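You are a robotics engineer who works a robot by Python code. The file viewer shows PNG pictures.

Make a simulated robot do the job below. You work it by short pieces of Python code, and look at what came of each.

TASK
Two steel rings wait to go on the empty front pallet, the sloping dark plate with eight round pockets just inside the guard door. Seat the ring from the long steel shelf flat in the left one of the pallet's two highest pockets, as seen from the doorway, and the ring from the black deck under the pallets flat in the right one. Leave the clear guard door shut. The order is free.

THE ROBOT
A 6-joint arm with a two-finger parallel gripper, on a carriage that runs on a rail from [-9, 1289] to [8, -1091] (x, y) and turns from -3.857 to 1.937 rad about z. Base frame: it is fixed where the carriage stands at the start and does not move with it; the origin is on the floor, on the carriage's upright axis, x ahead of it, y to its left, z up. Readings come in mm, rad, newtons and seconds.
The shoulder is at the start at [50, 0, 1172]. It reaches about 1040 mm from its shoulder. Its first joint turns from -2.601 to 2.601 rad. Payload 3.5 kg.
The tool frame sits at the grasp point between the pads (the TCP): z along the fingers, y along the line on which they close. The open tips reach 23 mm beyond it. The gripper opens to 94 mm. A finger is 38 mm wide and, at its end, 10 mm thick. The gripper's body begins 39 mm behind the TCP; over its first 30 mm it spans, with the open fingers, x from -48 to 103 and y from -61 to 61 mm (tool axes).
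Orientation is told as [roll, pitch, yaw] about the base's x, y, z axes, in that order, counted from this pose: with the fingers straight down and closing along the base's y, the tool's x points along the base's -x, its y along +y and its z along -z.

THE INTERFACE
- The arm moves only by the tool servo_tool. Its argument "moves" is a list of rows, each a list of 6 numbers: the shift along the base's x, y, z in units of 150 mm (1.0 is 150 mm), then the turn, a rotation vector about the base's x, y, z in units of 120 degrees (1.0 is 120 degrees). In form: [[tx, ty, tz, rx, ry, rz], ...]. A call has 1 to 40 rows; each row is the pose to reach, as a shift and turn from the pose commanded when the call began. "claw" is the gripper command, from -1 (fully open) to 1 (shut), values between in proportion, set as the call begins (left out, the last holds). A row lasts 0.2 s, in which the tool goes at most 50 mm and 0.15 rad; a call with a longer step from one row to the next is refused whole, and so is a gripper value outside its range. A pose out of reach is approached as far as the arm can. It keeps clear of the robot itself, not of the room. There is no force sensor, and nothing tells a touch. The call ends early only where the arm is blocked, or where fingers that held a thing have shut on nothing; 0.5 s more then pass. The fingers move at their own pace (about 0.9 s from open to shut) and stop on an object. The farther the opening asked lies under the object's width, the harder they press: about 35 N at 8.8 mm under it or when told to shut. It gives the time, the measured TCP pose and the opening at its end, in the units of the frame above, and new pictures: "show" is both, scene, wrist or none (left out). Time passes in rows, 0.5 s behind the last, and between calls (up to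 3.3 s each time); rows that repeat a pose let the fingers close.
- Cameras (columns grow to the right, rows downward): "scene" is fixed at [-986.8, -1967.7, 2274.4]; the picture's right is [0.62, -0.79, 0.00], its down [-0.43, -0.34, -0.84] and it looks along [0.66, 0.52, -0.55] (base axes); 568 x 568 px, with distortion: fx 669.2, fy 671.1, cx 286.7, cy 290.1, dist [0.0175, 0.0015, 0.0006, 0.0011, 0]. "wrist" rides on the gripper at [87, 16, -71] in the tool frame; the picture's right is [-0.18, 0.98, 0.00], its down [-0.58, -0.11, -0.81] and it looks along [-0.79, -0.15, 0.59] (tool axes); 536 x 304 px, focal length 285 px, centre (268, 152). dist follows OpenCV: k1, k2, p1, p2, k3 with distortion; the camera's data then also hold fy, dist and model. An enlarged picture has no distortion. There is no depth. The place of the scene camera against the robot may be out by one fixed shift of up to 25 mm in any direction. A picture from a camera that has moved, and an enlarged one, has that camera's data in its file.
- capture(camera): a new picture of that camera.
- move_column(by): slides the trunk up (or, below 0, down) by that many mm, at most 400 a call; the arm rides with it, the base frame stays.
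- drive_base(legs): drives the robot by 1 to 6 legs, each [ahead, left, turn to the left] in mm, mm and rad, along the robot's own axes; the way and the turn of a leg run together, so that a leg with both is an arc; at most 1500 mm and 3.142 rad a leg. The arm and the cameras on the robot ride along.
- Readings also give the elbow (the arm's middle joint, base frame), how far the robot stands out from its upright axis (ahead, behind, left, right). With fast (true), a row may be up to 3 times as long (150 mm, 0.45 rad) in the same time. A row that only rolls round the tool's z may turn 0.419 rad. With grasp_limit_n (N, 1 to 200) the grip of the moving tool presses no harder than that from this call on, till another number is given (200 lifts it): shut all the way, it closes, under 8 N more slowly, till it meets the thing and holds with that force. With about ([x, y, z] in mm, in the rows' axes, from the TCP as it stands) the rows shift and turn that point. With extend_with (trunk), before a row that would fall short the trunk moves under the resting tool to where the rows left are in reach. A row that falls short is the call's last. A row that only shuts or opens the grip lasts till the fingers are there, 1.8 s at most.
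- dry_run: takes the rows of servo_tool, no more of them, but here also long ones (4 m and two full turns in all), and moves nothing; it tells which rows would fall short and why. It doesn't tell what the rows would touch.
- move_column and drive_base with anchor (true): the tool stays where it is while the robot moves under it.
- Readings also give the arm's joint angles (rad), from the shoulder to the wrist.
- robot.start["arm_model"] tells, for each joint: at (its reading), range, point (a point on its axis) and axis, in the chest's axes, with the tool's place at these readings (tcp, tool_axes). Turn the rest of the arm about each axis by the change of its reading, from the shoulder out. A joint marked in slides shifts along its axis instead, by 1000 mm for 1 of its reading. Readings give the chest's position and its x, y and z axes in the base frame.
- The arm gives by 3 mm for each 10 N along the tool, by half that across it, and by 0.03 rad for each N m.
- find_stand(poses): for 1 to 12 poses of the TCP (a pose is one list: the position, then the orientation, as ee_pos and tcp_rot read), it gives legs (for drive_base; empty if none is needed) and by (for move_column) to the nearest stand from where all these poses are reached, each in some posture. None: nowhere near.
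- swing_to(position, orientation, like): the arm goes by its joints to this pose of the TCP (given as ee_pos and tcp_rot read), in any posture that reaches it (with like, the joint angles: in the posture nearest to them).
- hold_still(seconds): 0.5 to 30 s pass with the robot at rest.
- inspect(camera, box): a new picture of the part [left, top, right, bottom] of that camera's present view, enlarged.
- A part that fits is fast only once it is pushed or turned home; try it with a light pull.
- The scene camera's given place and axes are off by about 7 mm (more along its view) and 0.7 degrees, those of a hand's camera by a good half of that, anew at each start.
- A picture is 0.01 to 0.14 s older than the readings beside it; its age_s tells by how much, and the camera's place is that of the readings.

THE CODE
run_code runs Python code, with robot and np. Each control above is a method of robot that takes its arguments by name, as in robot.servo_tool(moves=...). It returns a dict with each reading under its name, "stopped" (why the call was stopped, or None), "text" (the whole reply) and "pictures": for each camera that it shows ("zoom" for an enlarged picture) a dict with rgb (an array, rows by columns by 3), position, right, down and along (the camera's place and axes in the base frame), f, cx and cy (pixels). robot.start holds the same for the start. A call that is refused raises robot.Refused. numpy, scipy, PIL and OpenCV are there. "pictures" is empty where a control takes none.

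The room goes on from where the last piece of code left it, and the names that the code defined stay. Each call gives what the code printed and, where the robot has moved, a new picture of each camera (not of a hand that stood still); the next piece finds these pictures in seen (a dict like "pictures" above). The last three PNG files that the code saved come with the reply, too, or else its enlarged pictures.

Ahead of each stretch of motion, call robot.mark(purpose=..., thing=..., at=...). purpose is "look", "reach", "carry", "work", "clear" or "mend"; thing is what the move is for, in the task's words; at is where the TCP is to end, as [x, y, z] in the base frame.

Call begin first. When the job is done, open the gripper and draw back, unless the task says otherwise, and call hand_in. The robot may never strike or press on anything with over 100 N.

Request:
begin()

```text
The code runs in /workdir/runs/start0.
time_s: 0.0
ee_pos: [105.7, -466.0, 999.9]
tcp_rot: [0.0, 0.0, 0.001]
finger_gap: 94.0
joint angles: [1.454, 0.0, 0.035, 0.035, 0.0, -1.571, -1.454]
elbow: [94.1, -369.3, 1173.8]
trunk travel left (down, up): [-697.0, 273.0]
robot x, y, heading: [-0.6, 2.3, -0.004]
stands out: [218.0, 287.0, 1500.0, 1302.0]
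chest position: [-0.2, -0.6, 1171.4]
chest axes: [[1.0, 0.0, 0.0], [0.0, 1.0, 0.0], [0.0, 0.0, 1.0]]
at 0 s; pictures: scene, wrist
```

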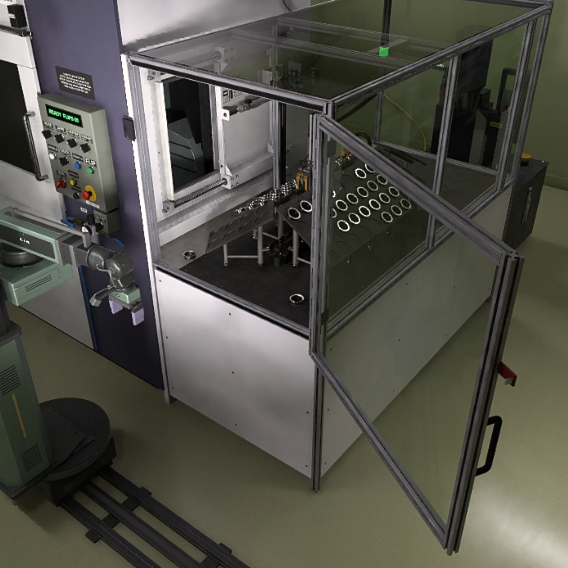

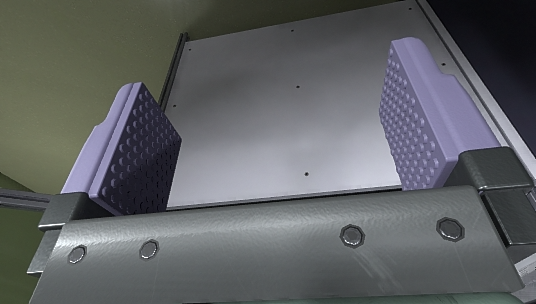

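```python
import json
s=robot.start
for k,v in s.items():
    if k not in('pictures',): print(k, v)
for c,p in s['pictures'].items():
    print(c,{k:v for k,v in p.items() if k!='rgb'})
from PIL import Image
def sv(p,name,scale=1):
    im=Image.fromarray(np.asarray(p['rgb']).astype(np.uint8))
    if scale!=1: im=im.resize((int(im.width*scale),int(im.height*scale)),Image.LANCZOS)
    im.save(name)
z1=robot.inspect(camera='scene',box=[150,150,340,340])['pictures']['zoom']
print({k:v for k,v in z1.items() if k!='rgb'}, z1['rgb'].shape)
z2=robot.inspect(camera='scene',box=[190,170,290,270])['pictures']['zoom']
z3=robot.inspect(camera='scene',box=[368,330,568,560])['pictures']['zoom']
```

```text
stopped None
text time_s: 0.0
ee_pos: [105.7, -466.0, 999.9]
tcp_rot: [0.0, 0.0, 0.001]
finger_gap: 94.0
joint angles: [1.454, 0.0, 0.035, 0.035, 0.0, -1.571, -1.454]
elbow: [94.1, -369.3, 1173.8]
trunk travel left (down, up): [-697.0, 273.0]
robot x, y, heading: [-0.6, 2.3, -0.004]
stands out: [218.0, 287.0, 1500.0, 1302.0]
chest position: [-0.2, -0.6, 1171.4]
chest axes: [[1.0, 0.0, 0.0], [0.0, 1.0, 0.0], [0.0, 0.0, 1.0]]
time_s 0.0
ee_pos [105.7, -466.0, 999.9]
tcp_rot [0.0, 0.0, 0.001]
finger_gap 94.0
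joint angles [1.454, 0.0, 0.035, 0.035, 0.0, -1.571, -1.454]
elbow [94.1, -369.3, 1173.8]
trunk travel left (down, up) [-697.0, 273.0]
robot x, y, heading [-0.6, 2.3, -0.004]
stands out [218.0, 287.0, 1500.0, 1302.0]
chest position [-0.2, -0.6, 1171.4]
chest axes [[1.0, 0.0, 0.0], [0.0, 1.0, 0.0], [0.0, 0.0, 1.0]]
arm_model {'at': [1.45299, 0.0, 0.03491, 0.03491, -0.00017, -1.57062, -1.45299], 'range': [[-2.56563, 2.56563], [0.0, 0.0], [0.0, 0.24435], [0.0, 0.24435], [-2.86234, 2.86234], [-2.00713, 2.00713], [-3.00197, 3.00197]], 'point': [[50.0, 0.0, -110.0], [50.0, 0.0, 0.0], [87.0, -312.7, 0.0], [93.5, -367.2, 0.0], [93.5, -367.2, 0.0], [105.2, -466.5, 0.0], [105.2, -466.5, -65.0]], 'axis': [[0.0, 0.0, -1.0], [0.0, 0.0, 0.0], [0.1175, -0.9931, 0.0], [0.1175, -0.9931, 0.0], [0.1175, -0.9931, 0.0], [-0.9931, -0.1175, 0.0001], [-0.0001, -0.0001, -1.0]], 'slides': [False, False, True, True, False, False, False], 'tcp': [105.2, -466.6, -172.0], 'tool_axes': [[-1.0, 0.0, 0.0001], [0.0, 1.0, -0.0001], [-0.0001, -0.0001, -1.0]]}
scene {'position': array([ -986.8, -1967.7,  2274.4]), 'right': array([ 0.6174, -0.7866,  0.    ]), 'down': array([-0.4325, -0.3394, -0.8353]), 'along': array([ 0.6571,  0.5157, -0.5498]), 'f': 669.2, 'cx': 286.7, 'cy': 290.1, 'fy': 671.1, 'dist': array([0.0175, 0.0015, 0.0006, 0.0011, 0.    ]), 'model': 'radial', 'age_s': 0.031}
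wrist {'position': array([  17.3, -451.2, 1071. ]), 'right': array([ 1.838e-01,  9.830e-01, -9.000e-04]), 'down': array([ 0.5814, -0.1079,  0.8065]), 'along': array([ 0.7927, -0.1487, -0.5913]), 'f': 284.7, 'cx': 268.0, 'cy': 152.0, 'age_s': 0.029}
{'position': array([ -986.8, -1967.7,  2274.4]), 'right': array([ 0.6174, -0.7866,  0.    ]), 'down': array([-0.4325, -0.3394, -0.8353]), 'along': array([ 0.6571,  0.5157, -0.5498]), 'f': 2000.7, 'cx': 408.5, 'cy': 418.4, 'age_s': 0.031} (568, 568, 3)
at 0 s; pictures: 002_zoom.png, 003_zoom.png, 004_zoom.png
```

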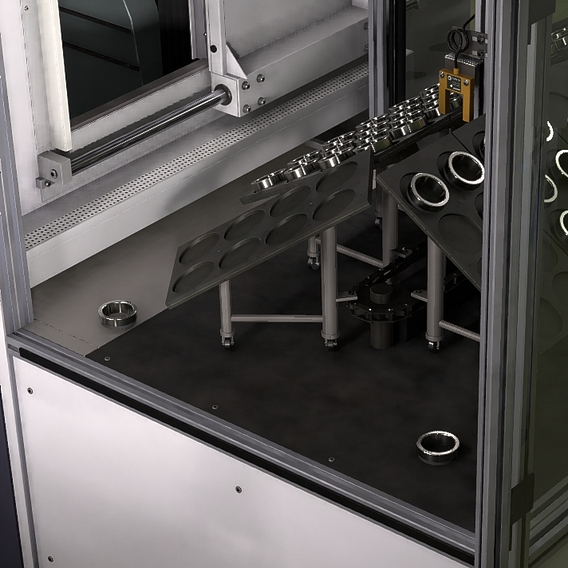

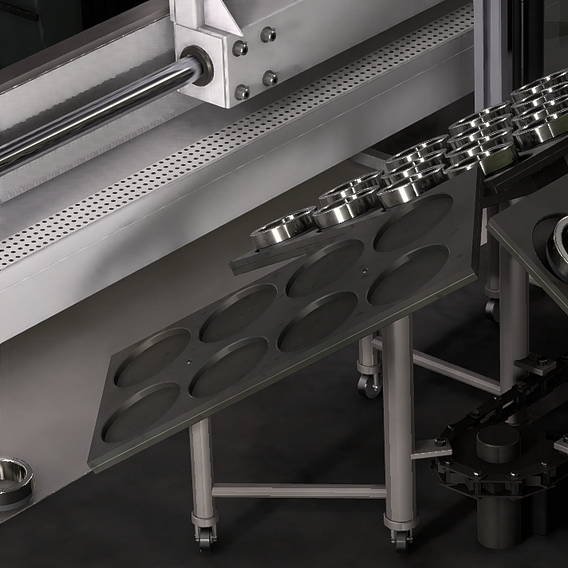

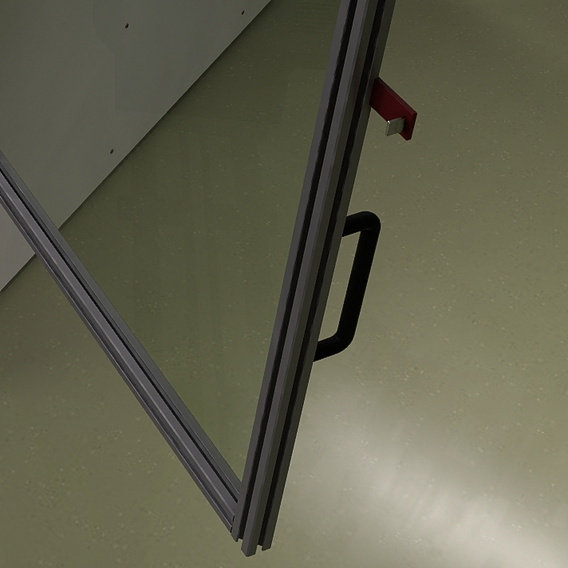

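```python
import cv2
np.set_printoptions(precision=3,suppress=True)
def ray(p,u,v):
    fx=p['f']; fy=p.get('fy',fx)
    if 'dist' in p and p['dist'] is not None:
        K=np.array([[fx,0,p['cx']],[0,fy,p['cy']],[0,0,1.]])
        x,y=cv2.undistortPoints(np.array([[[u,v]]],float),K,np.array(p['dist'],float))[0,0]
    else:
        x=(u-p['cx'])/fx; y=(v-p['cy'])/fy
    d=np.array(p['along'])+x*np.array(p['right'])+y*np.array(p['down'])
    return np.array(p['position'],float), d/np.linalg.norm(d)
def hit(p,u,v,axis,val):
    o,d=ray(p,u,v); t=(val-o[axis])/d[axis]; return o+t*d
def proj(p,X):
    X=np.atleast_2d(np.array(X,float))-np.array(p['position'])
    z=X@np.array(p['along']); x=X@np.array(p['right'])/z; y=X@np.array(p['down'])/z
    if 'dist' in p and p['dist'] is not None:
        k1,k2,p1,p2,k3=p['dist']; r2=x*x+y*y; k=1+k1*r2+k2*r2**2
        x,y=x*k+2*p1*x*y+p2*(r2+2*x*x), y*k+p1*(r2+2*y*y)+2*p2*x*y
    return np.stack([p['cx']+p['f']*x,p['cy']+p.get('fy',p['f'])*y],1)
S0=s['pictures']['scene']; W0=s['pictures']['wrist']
for n,(u,v) in dict(corner=(317,491),left=(167,402),rail1=(92,538),rail2=(225,552),mach=(160,388)).items():
    print(n,hit(S0,u,v,2,0))
sv(S0,'s0.png',2)
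za=robot.inspect(camera='scene',box=[0,170,190,360])['pictures']['zoom']
zb=robot.inspect(camera='scene',box=[140,310,340,510])['pictures']['zoom']
sv(za,'za.png',1.6); sv(zb,'zb.png',1.6)
```

```text
corner [ 594.602 -889.643    0.   ]
left [580.29   12.449   0.   ]
rail1 [-140.64  -325.033    0.   ]
rail2 [ 136.552 -781.666    0.   ]
mach [629.513 115.574   0.   ]
at 0 s; pictures: s0.png, za.png, zb.png
```

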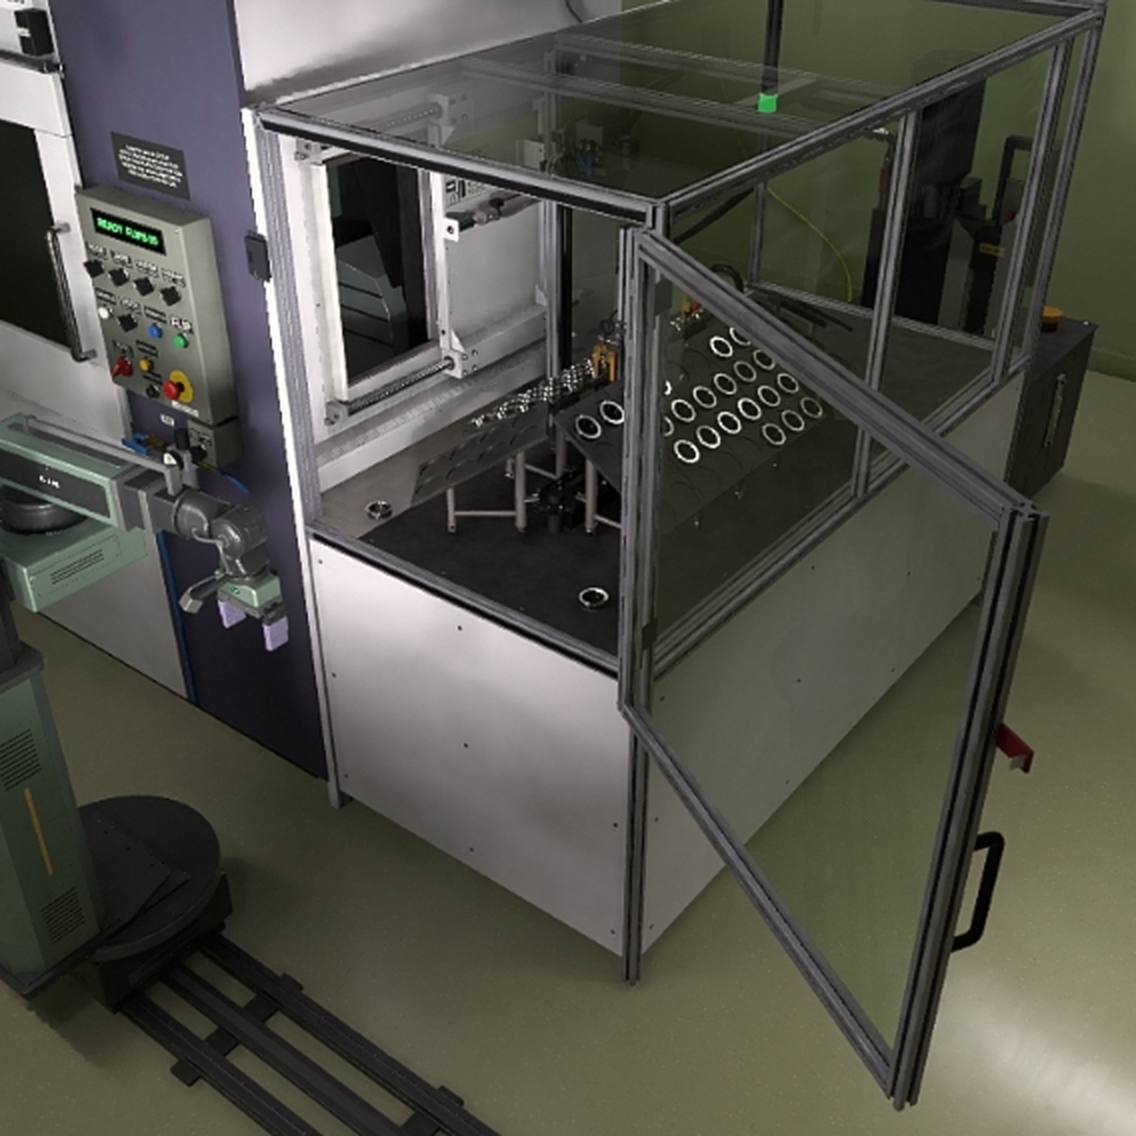

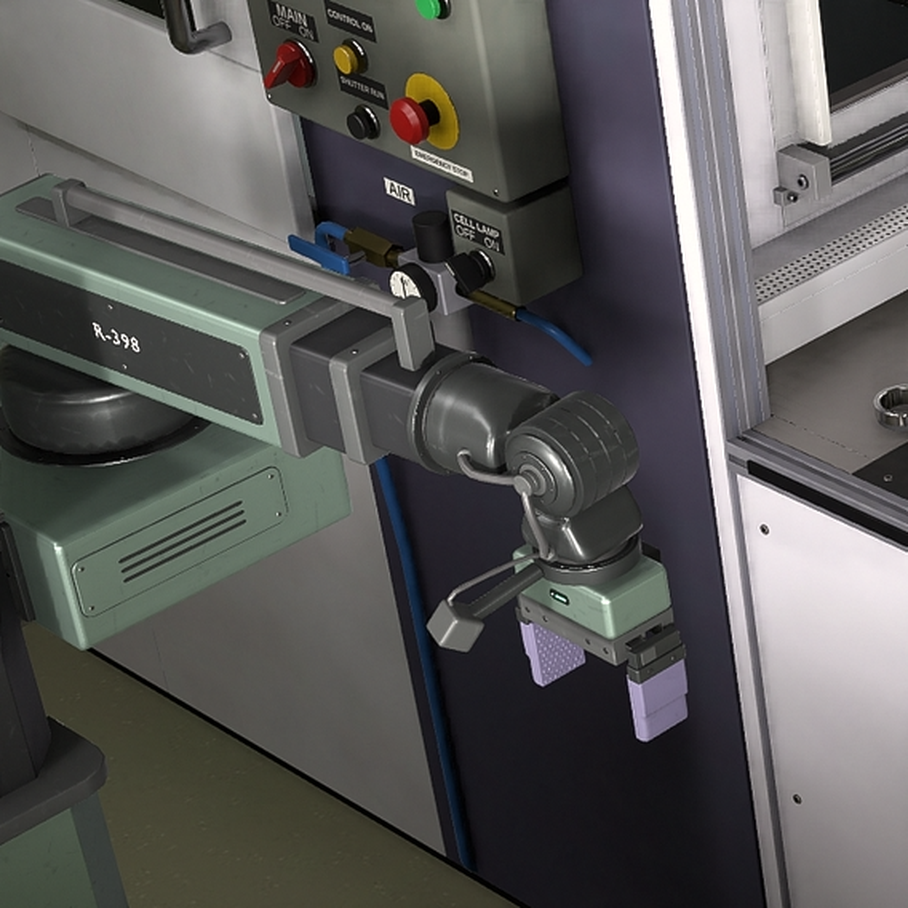

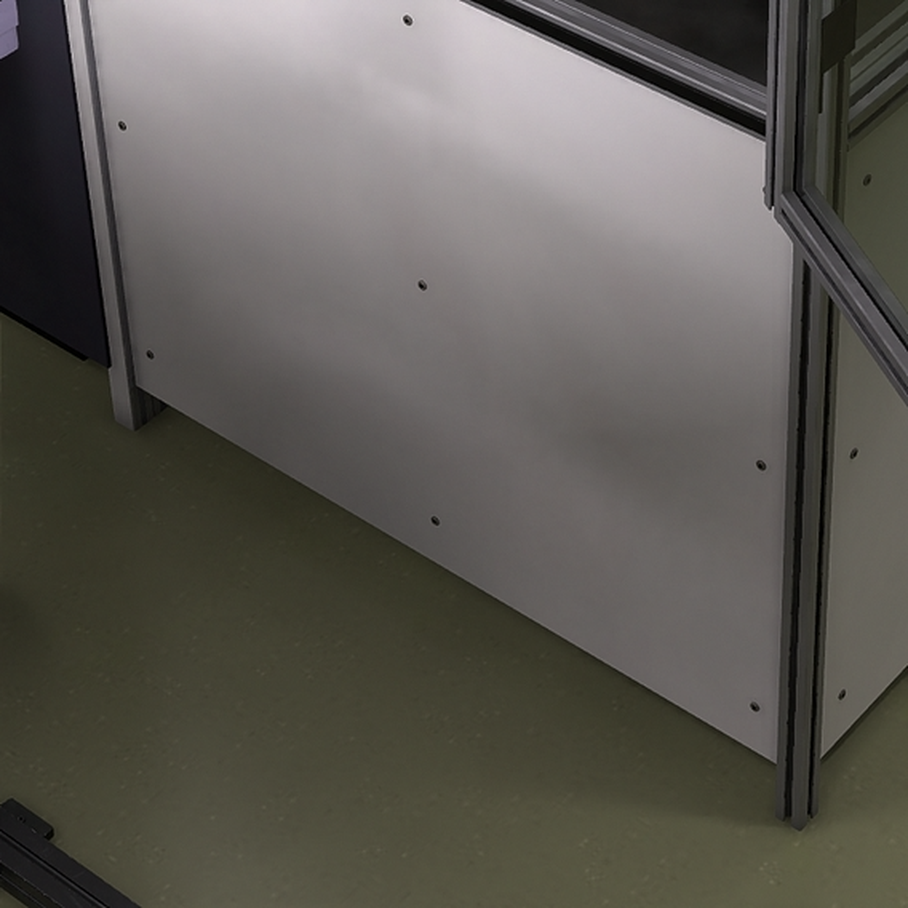

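```python
def tri(obs):
    A=np.zeros((3,3)); b=np.zeros(3); R=[]
    for p,u,v in obs:
        o,d=ray(p,u,v); M=np.eye(3)-np.outer(d,d); A+=M; b+=M@o; R.append((o,d))
    X=np.linalg.solve(A,b)
    return X,[round(float(np.linalg.norm(np.cross(X-o,d))),1) for o,d in R]
for (a,b) in [((292,31),(435,520)),((297,87),(422,285)),((306,174),(407,20)),((445,64),(122,126)),((410,8),(150,355)),((175,106),(761,465)),((188,50),(755,707))]:
    print(tri([(W0,*a),(zb,b[0]/1.6,b[1]/1.6)]))
for n,(u,v) in dict(sillL=(310/2,530/2),sillR=(618/2,668/2),roofL=(262/2,112/2),roofLb=(265/2,130/2),roofR=(660/2,207/2),hingeB=(625/2,710/2),hingeT=(630/2,228/2),sw=(258/2,255/2)).items():
    print(n,hit(S0,u,v,0,585),hit(S0,u,v,0,555))
zc=robot.inspect(camera='scene',box=[100,40,200,160])['pictures']['zoom']
zd=robot.inspect(camera='scene',box=[280,280,370,370])['pictures']['zoom']
ze=robot.inspect(camera='scene',box=[280,85,370,175])['pictures']['zoom']
```

```text
(array([ 560.509, -470.204,  161.298]), [2.8, 2.8])
(array([ 557.474, -470.184,  455.844]), [1.4, 1.4])
(array([ 562.296, -465.668,  743.164]), [5.9, 5.9])
(array([535.875, -98.952, 475.258]), [2.6, 2.6])
(array([539.153, -99.363, 183.563]), [1.9, 1.9])
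(array([ 574.379, -845.774,  441.818]), [0.0, 0.0])
(array([ 568.089, -852.145,  154.962]), [3.3, 3.3])
sillL [585.    -21.518 797.264] [555.    -58.664 825.458]
sillR [ 585.    -836.612  811.415] [ 555.    -858.2    839.338]
roofL [ 585.     -35.255 1661.59 ] [ 555.     -72.138 1673.287]
roofLb [ 585.     -37.285 1630.971] [ 555.     -74.13  1643.252]
roofR [ 585.    -891.955 1663.066] [ 555.    -912.487 1674.734]
hingeB [ 585.    -854.572  723.597] [ 555.    -875.818  753.197]
hingeT [ 585.    -839.923 1621.625] [ 555.    -861.448 1634.085]
sw [ 585.      29.18  1388.021] [ 555.      -8.933 1404.939]
at 0 s; pictures: 007_zoom.png, 008_zoom.png, 009_zoom.png
```

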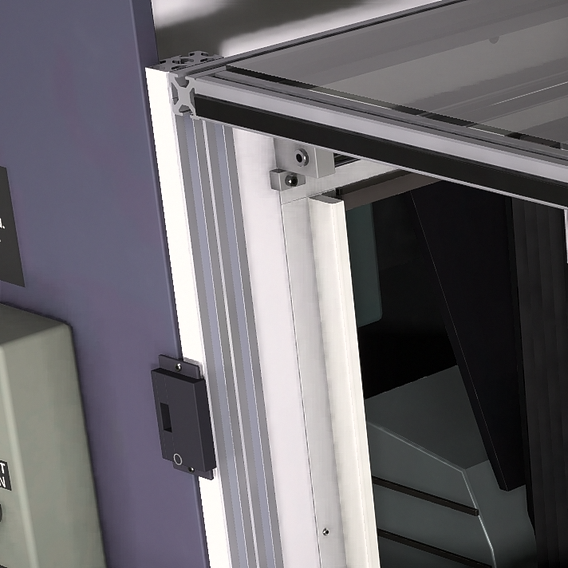

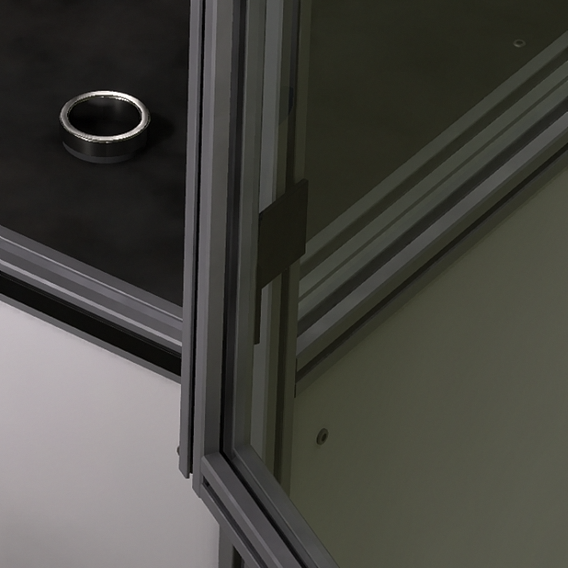

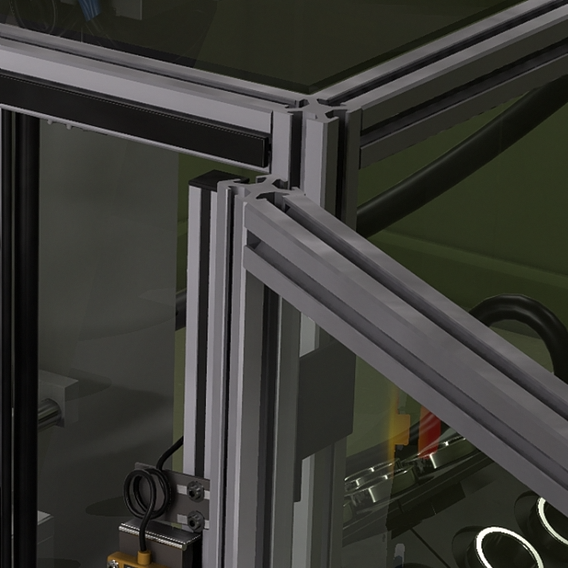

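```python
zp=robot.inspect(camera='scene',box=[200,190,284,274])['pictures']['zoom']
zr1=robot.inspect(camera='scene',box=[150,220,230,300])['pictures']['zoom']
zr2=robot.inspect(camera='scene',box=[250,260,330,340])['pictures']['zoom']
def svg(p,name,scale=2,gamma=0.6,crop=None):
    a=np.asarray(p['rgb']).astype(float)/255
    if crop: a=a[crop[1]:crop[3],crop[0]:crop[2]]
    im=Image.fromarray((255*a**gamma).astype(np.uint8))
    im=im.resize((int(im.width*scale),int(im.height*scale)),Image.BICUBIC); im.save(name); return im
svg(zp,'zp.png'); svg(zr1,'zr1.png'); svg(zr2,'zr2.png')
```

```text
at 0 s; pictures: zp.png, zr1.png, zr2.png
```

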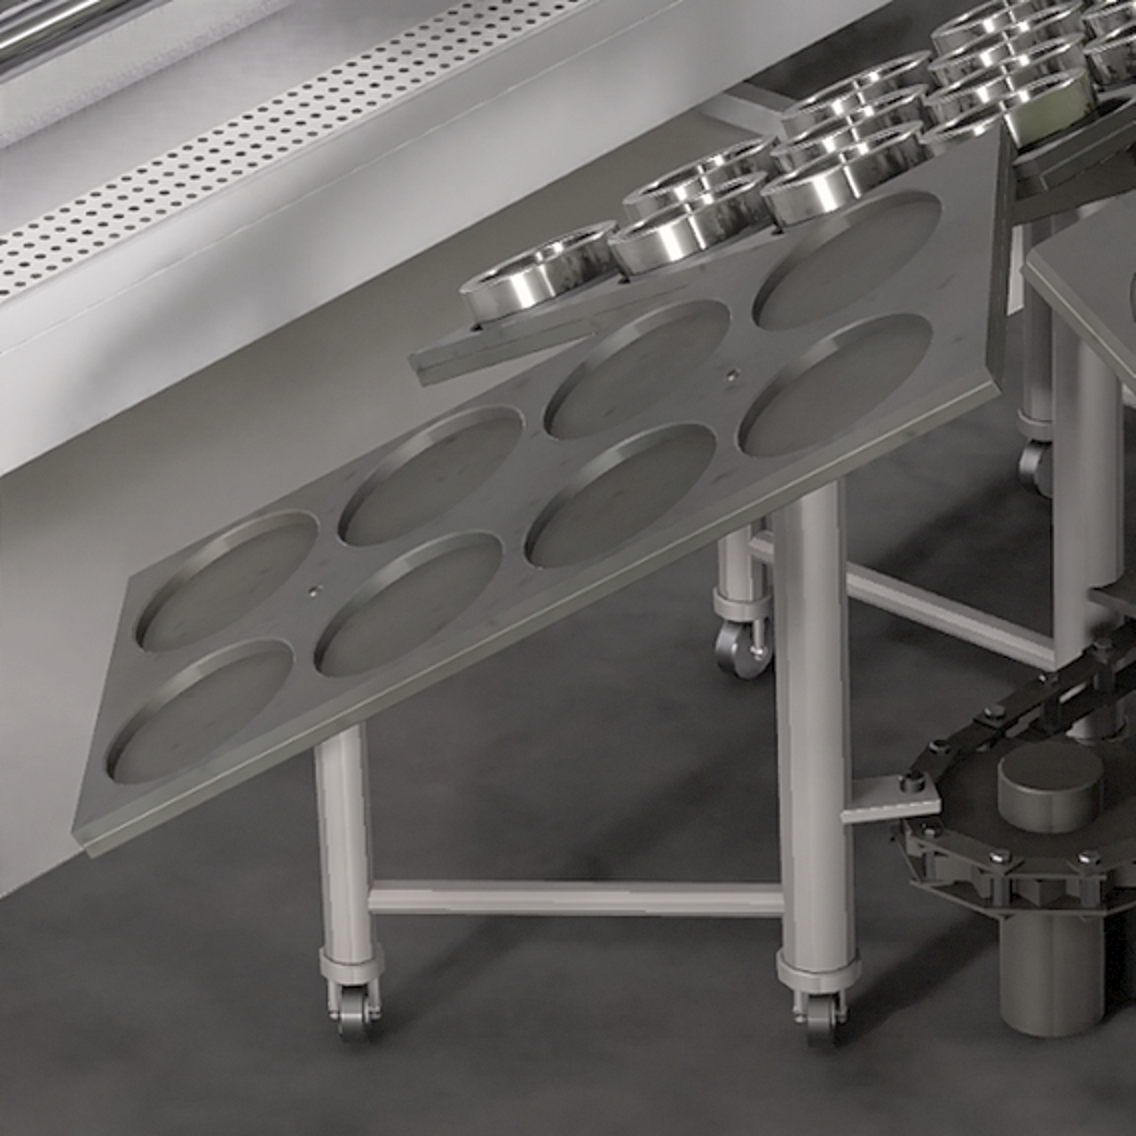

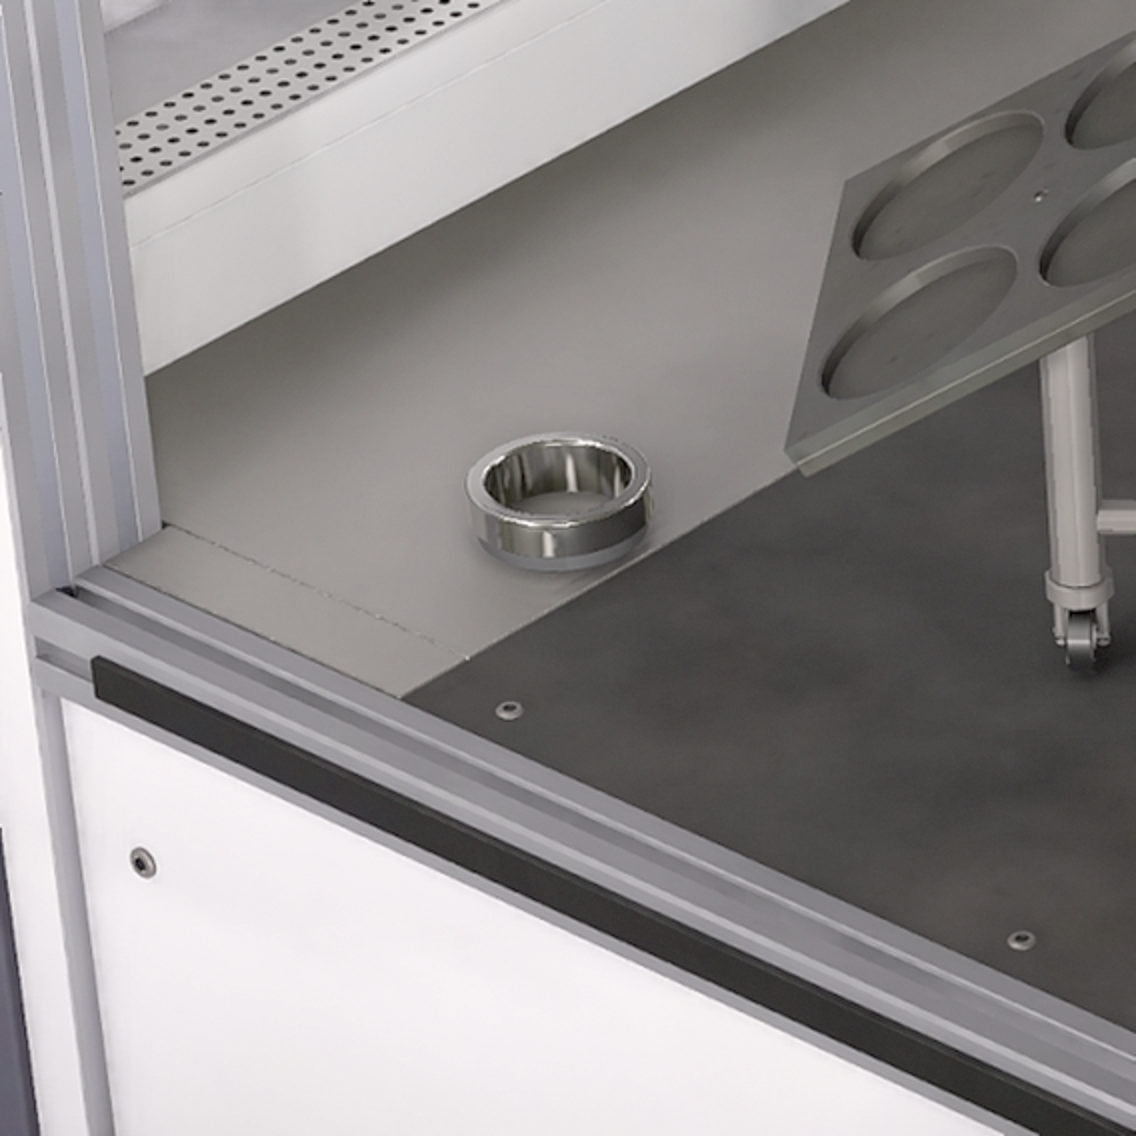

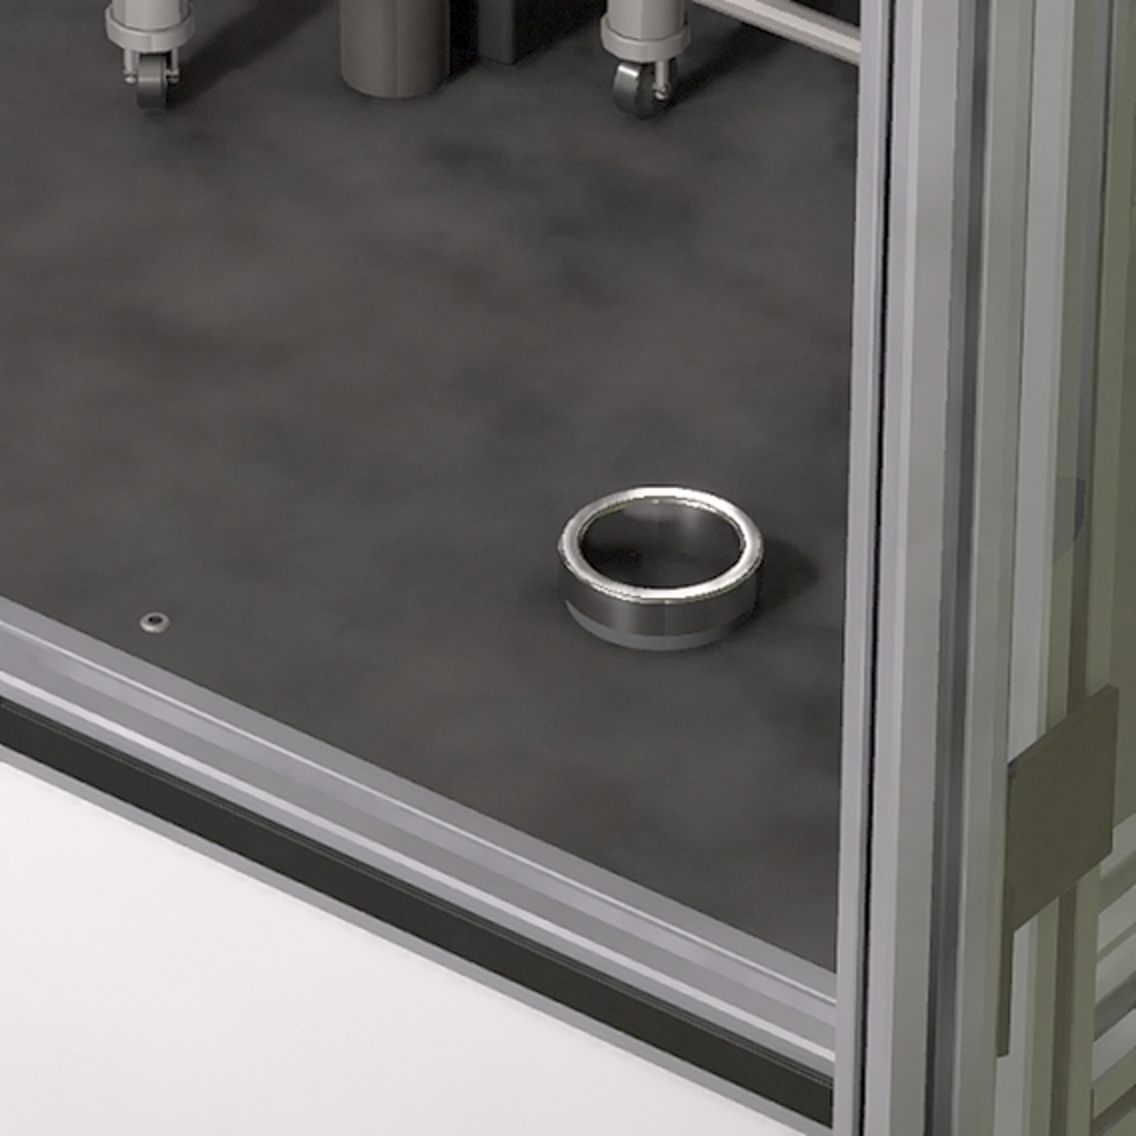

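```python
from scipy.optimize import least_squares
from scipy.spatial.transform import Rotation as Rot
for zd_ in (790,805,820):
    print('deck',zd_)
    print(' wheels',hit(zp,354/2,1036/2,2,zd_),hit(zp,820/2,1040/2,2,zd_), 'axle',hit(zp,1052/2,1010/2,2,zd_))
    a=hit(zr1,465/2,485/2,2,zd_+20);b=hit(zr1,653/2,475/2,2,zd_+20);print(' r1',(a+b)/2,np.linalg.norm(a-b))
    a=hit(zr2,558/2,545/2,2,zd_+20);b=hit(zr2,765/2,545/2,2,zd_+20);print(' r2',(a+b)/2,np.linalg.norm(a-b))
    print(' screws',hit(zr1,510/2,711/2,2,zd_),hit(zr1,1021/2,941/2,2,zd_),hit(zr2,154/2,623/2,2,zd_))
    print(' sill',hit(zr1,32/2,603/2,2,zd_),hit(zr1,105/2,566/2,2,zd_),hit(zr1,1136/2,1015/2,2,zd_),hit(zr2,835/2,972/2,2,zd_))
L=[(227,581),(431,475),(636,369),(847,261)];Rr=[(200,711),(408,604),(621,495),(835,385)]
def pframe(phi,th):
    u=np.array([np.cos(phi)*np.cos(th),np.sin(phi)*np.cos(th),np.sin(th)]); w=np.array([-np.sin(phi),np.cos(phi),0]); return u,w,np.cross(u,w)
w1=hit(zp,354/2,1036/2,2,805); w2=hit(zp,820/2,1040/2,2,805)
def res(x):
    c=x[:3];u,w,n=pframe(x[3],x[4]);r=[]
    for i in range(4):
        r+=list(proj(zp,c+u*x[5]*(i-1.5)+w*x[6]/2)[0]*2-L[i]); r+=list(proj(zp,c+u*x[5]*(i-1.5)-w*x[6]/2)[0]*2-Rr[i])
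    r+=[(c-w1)@w,(c-w2)@w]
    return r
f=least_squares(res,[850,-330,950,-0.9,0.5,70,70]);print(f.x,np.abs(f.fun).max())
u,w,n=pframe(*f.x[3:5]);c=f.x[:3]
print(u,w,n); print(c+1.5*f.x[5]*u+w*f.x[6]/2,c+1.5*f.x[5]*u-w*f.x[6]/2)
def hitpl(p,uu,vv,c,n):
    o,d=ray(p,uu,vv); return o+d*((c-o)@n)/(d@n)
for q in [(130,577),(72,833),(988,378),(1001,120),(752,318),(941,205),(738,445),(931,325)]:
    X=hitpl(zp,q[0]/2,q[1]/2,c,n);print(q,X,(X-c)@u,(X-c)@w)
```

```text
deck 790
 wheels [ 770.23  -261.021  790.   ] [ 859.04  -378.086  790.   ] axle [ 918.359 -424.141  790.   ]
 r1 [727.602 -85.8   810.   ] 56.97056250140305
 r2 [ 741.169 -660.75   810.   ] 56.92070790927674
 screws [ 645.093 -145.692  790.   ] [ 646.47  -350.719  790.   ] [ 648.024 -556.273  790.   ]
 sill [599.888  12.851 790.   ] [628.576  11.745 790.   ] [ 638.257 -402.49   790.   ] [ 634.556 -799.577  790.   ]
deck 805
 wheels [ 752.475 -278.267  805.   ] [ 840.387 -394.149  805.   ] axle [ 899.107 -439.739  805.   ]
 r1 [ 710.041 -105.076  825.   ] 56.38700716302489
 r2 [ 723.47  -674.137  825.   ] 56.33766323661948
 screws [ 628.602 -164.104  805.   ] [ 629.966 -367.059  805.   ] [ 631.504 -570.535  805.   ]
 sill [583.854  -7.163 805.   ] [612.252  -8.257 805.   ] [ 621.836 -418.306  805.   ] [ 618.172 -811.381  805.   ]
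deck 820
 wheels [ 734.72  -295.513  820.   ] [ 821.735 -410.213  820.   ] axle [ 879.855 -455.336  820.   ]
 r1 [ 692.481 -124.353  840.   ] 55.80345182464673
 r2 [ 705.77  -687.524  840.   ] 55.754618563962175
 screws [ 612.112 -182.515  820.   ] [ 613.461 -383.398  820.   ] [ 614.984 -584.798  820.   ]
 sill [567.82  -27.176 820.   ] [595.929 -28.26  820.   ] [ 605.415 -434.123  820.   ] [ 601.788 -823.185  820.   ]
[ 789.009 -326.518  999.094   -0.917    0.52    74.018   81.29 ] 1.0148222587932878
[ 0.528 -0.689  0.497] [0.794 0.608 0.   ] [-0.302  0.394  0.868]
[ 879.871 -378.3   1054.248] [ 815.337 -427.731 1054.248]
(130, 577) [ 772.275 -173.673  923.819] -151.53410598177402 79.65882553414522
(72, 833) [ 645.909 -270.375  923.777] -151.61816868969706 -79.46284836727959
(988, 378) [ 806.424 -493.204 1080.896] 164.67068492847497 -87.5344006004775
(1001, 120) [ 941.468 -388.522 1080.332] 163.53531459120222 83.32893444455183
(752, 318) [ 857.538 -359.596 1037.977] 78.27185684180277 34.288770061776056
(941, 205) [ 900.725 -398.272 1070.582] 143.90812169185347 45.05557719796879
(738, 445) [ 792.468 -409.49  1038.   ] 78.31826686954807 -47.708221325213636
(931, 325) [ 838.064 -445.862 1070.397] 143.53549442260223 -33.628081966292974
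at 0 s; pictures: none, as the robot has not moved
```

```python
zf=robot.inspect(camera='scene',box=[470,225,550,305])['pictures']['zoom']
zg=robot.inspect(camera='scene',box=[410,485,490,565])['pictures']['zoom']
zh=robot.inspect(camera='scene',box=[425,350,555,480])['pictures']['zoom']
svg(zf,'zf.png',1.5); svg(zg,'zg.png',1.5); svg(zh,'zh.png',2)
print(hit(ze,315,103,0,600),hit(ze,264,187,0,560),hit(ze,264,187,0,565))
for z in (1630,1645,1660): print(hit(S0,515,254,2,z), hit(ze,264,187,2,z))
for z in (730,750,770): print(hit(S0,451,552,2,z), hit(zd,205,490,2,z))
```

```text
[ 600.    -881.284 1663.831] [ 560.    -882.187 1635.298] [ 565.    -878.678 1633.232]
[  149.404 -1627.686  1630.   ] [ 572.823 -873.189 1630.   ]
[  122.956 -1635.6    1645.   ] [ 536.518 -898.666 1645.   ]
[   96.508 -1643.515  1660.   ] [ 500.214 -924.143 1660.   ]
[  143.744 -1628.678   730.   ] [ 565.982 -868.369  730.   ]
[  129.104 -1633.069   750.   ] [ 545.874 -882.605  750.   ]
[  114.463 -1637.459   770.   ] [ 525.765 -896.841  770.   ]
at 0 s; pictures: zf.png, zg.png, zh.png
```

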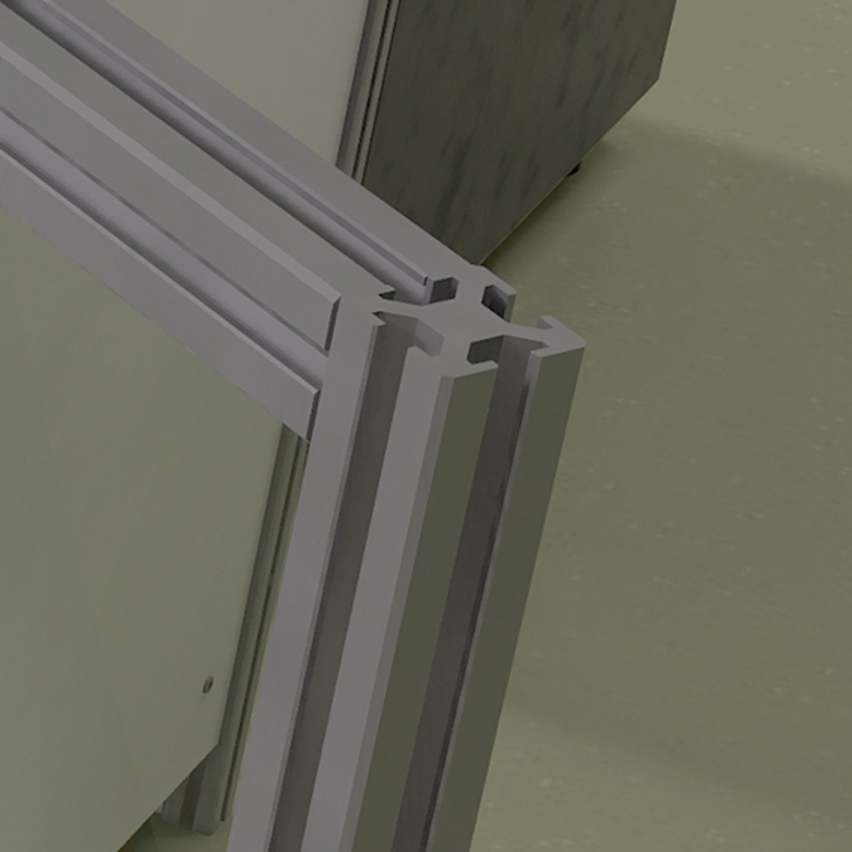

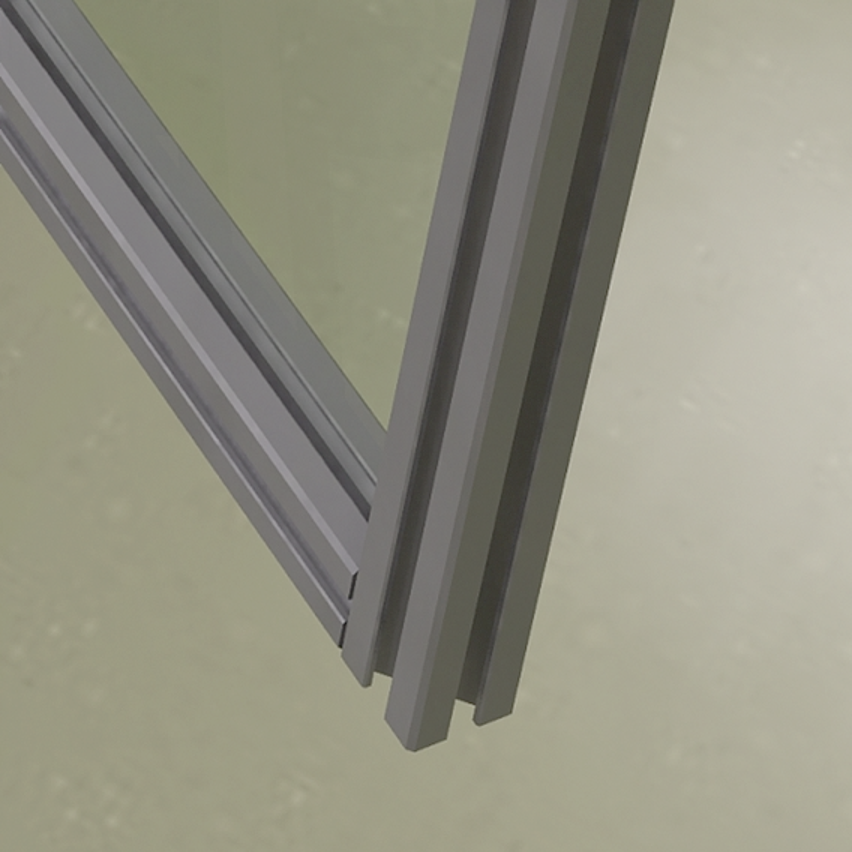

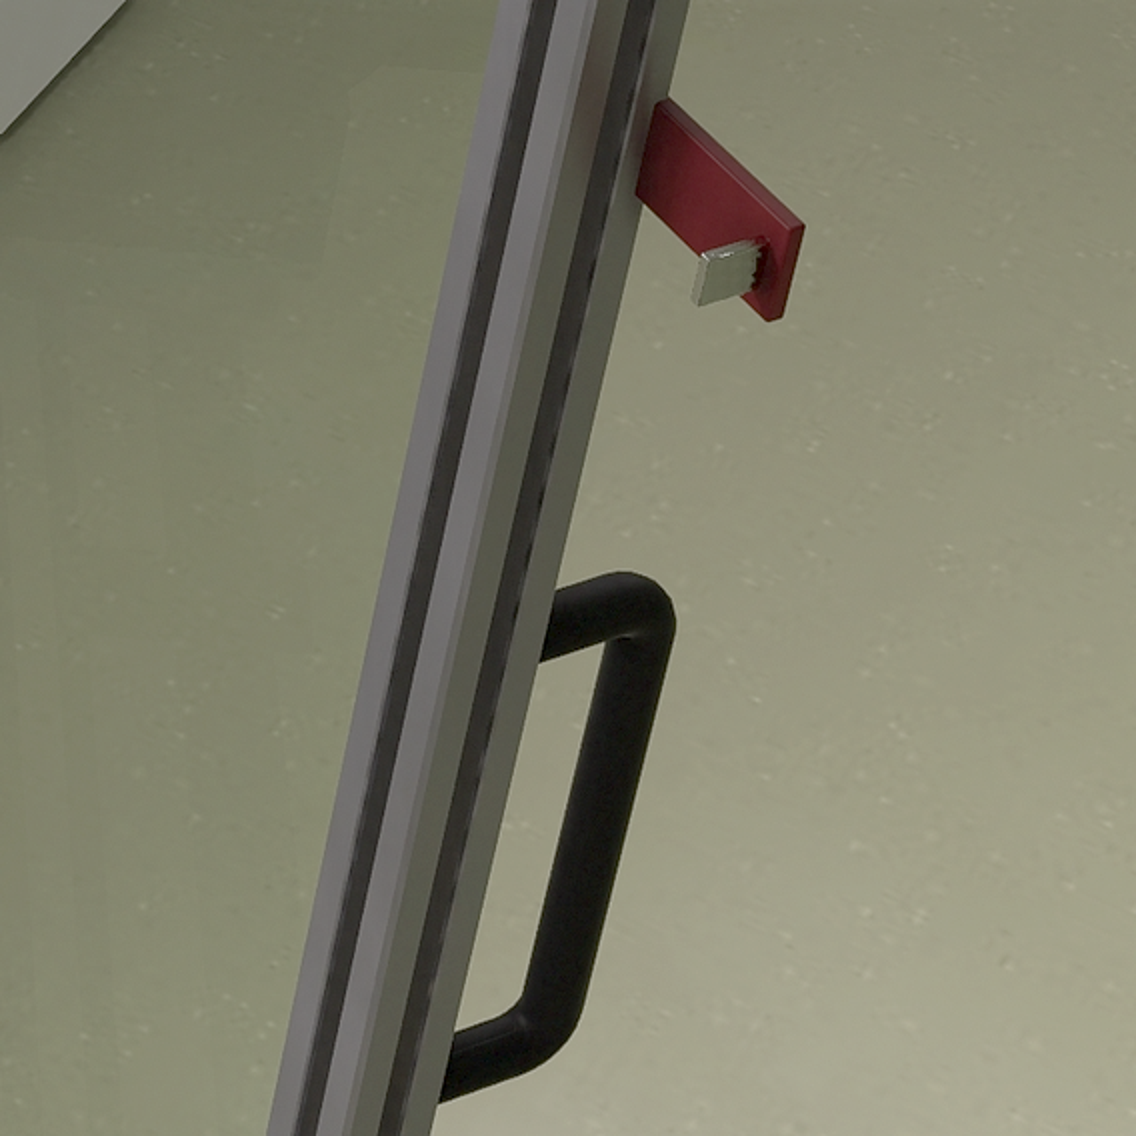

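```python
R0=np.diag([-1.,1,-1])
def Rof(rpy): return Rot.from_euler('xyz',rpy).as_matrix()@R0
def rpyof(R): return Rot.from_matrix(R@R0.T).as_euler('xyz')
def rows_from(p0,Ra,poses):
    out=[]
    for p,R in poses:
        rv=Rot.from_matrix(R@Ra.T).as_rotvec()
        out.append([float(x) for x in list((np.array(p)-p0)/150)+list(rv/np.radians(120))])
    return out
print(robot.dry_run(moves=[[0,0,-0.2,0,0,0],[0,0,-0.5,0,0,0],[0,0,-1,0,0,0],[0,0,1,0,0,0]])['text'])
Rpl=Rot.from_rotvec(-w*0.52).as_matrix()@R0
print(Rpl[:,2],-n,rpyof(Rpl))
P=[[723,-674,837,0,0,0],[710,-105,837,0,0,0],list(np.array([880,-378,1054])+n*27)+list(rpyof(Rpl)),list(np.array([815,-428,1054])+n*27)+list(rpyof(Rpl))]
P=[[float(x) for x in p] for p in P]
print(robot.find_stand(poses=P))
```

```text
would fall short: row 1, 2, 3, 4 (row 1: the arm can't take that pose from this posture; short by 29.0 mm and 0.0 rad; the last pose is in reach with the trunk moved by 150.0 mm; with extend_with the robot looks for a place from which the rows are in reach)
[ 0.302 -0.394 -0.868] [ 0.302 -0.394 -0.868] [-0.427 -0.307  0.067]
{'stopped': None, 'text': 'legs: None\nby: None', 'legs': None, 'by': None, 'pictures': {}}
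at 0 s; pictures: scene, wrist
```

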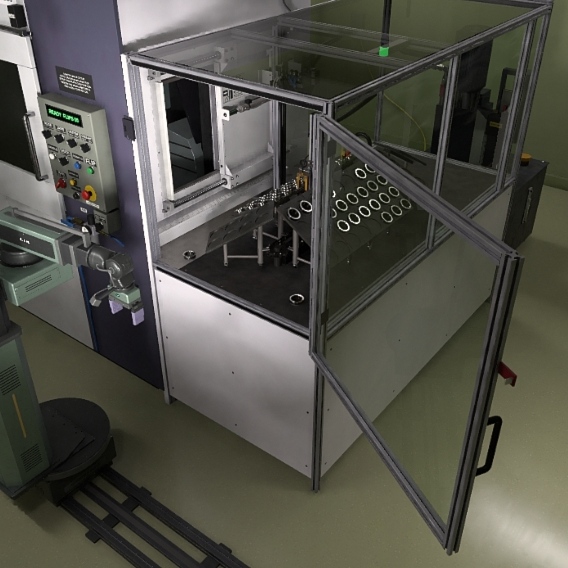

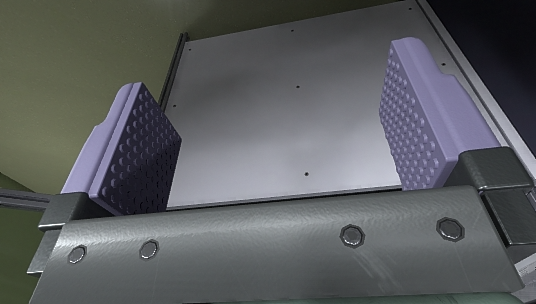

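```python
def zoom_at(X,half=24):
    uv=proj(S0,X)[0]; b=[int(uv[0]-half),int(uv[1]-half),int(uv[0]-half)+2*half,int(uv[1]-half)+2*half]
    return robot.inspect(camera='scene',box=b)['pictures']['zoom']
g0=zoom_at(np.array(s['ee_pos'])+[0,0,20],30)
wl=robot.inspect(camera='wrist',box=[30,70,250,230])['pictures']['zoom']
wr=robot.inspect(camera='wrist',box=[316,30,536,200])['pictures']['zoom']
print(wl['rgb'].shape,wr['rgb'].shape,{k:v for k,v in wl.items() if k!='rgb'})
from PIL import ImageDraw
def overlay(p,pts,name,scale=2,gamma=0.7,lines=(),crop=None):
    im=svg(p,name,scale,gamma,crop); d=ImageDraw.Draw(im); off=np.array(crop[:2]) if crop else 0
    if len(pts):
      for q in (proj(p,pts)-off)*scale: d.ellipse([q[0]-2,q[1]-2,q[0]+2,q[1]+2],fill=(255,0,0))
    for l in lines:
        d.line([tuple(q) for q in (proj(p,l)-off)*scale],fill=(0,255,0),width=1)
    im.save(name)
def fingerpts(st):
    R=Rof(st['tcp_rot']);g=st['finger_gap']/2
    return np.array([np.array(st['ee_pos'])+R@np.array([x,sy*y,23]) for x in(-19,19) for sy in(-1,1) for y in(g,g+10)])
overlay(g0,fingerpts(s),'g0.png');overlay(wl,fingerpts(s),'wl.png');overlay(wr,fingerpts(s),'wr.png')
```

```text
(304, 536, 3) (304, 536, 3) {'position': array([  17.3, -451.2, 1071. ]), 'right': array([ 0.184,  0.983, -0.001]), 'down': array([ 0.581, -0.108,  0.806]), 'along': array([ 0.793, -0.149, -0.591]), 'f': 540.9, 'cx': 509.2, 'cy': 155.8, 'age_s': 0.029}
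at 0 s; pictures: g0.png, wl.png, wr.png
```

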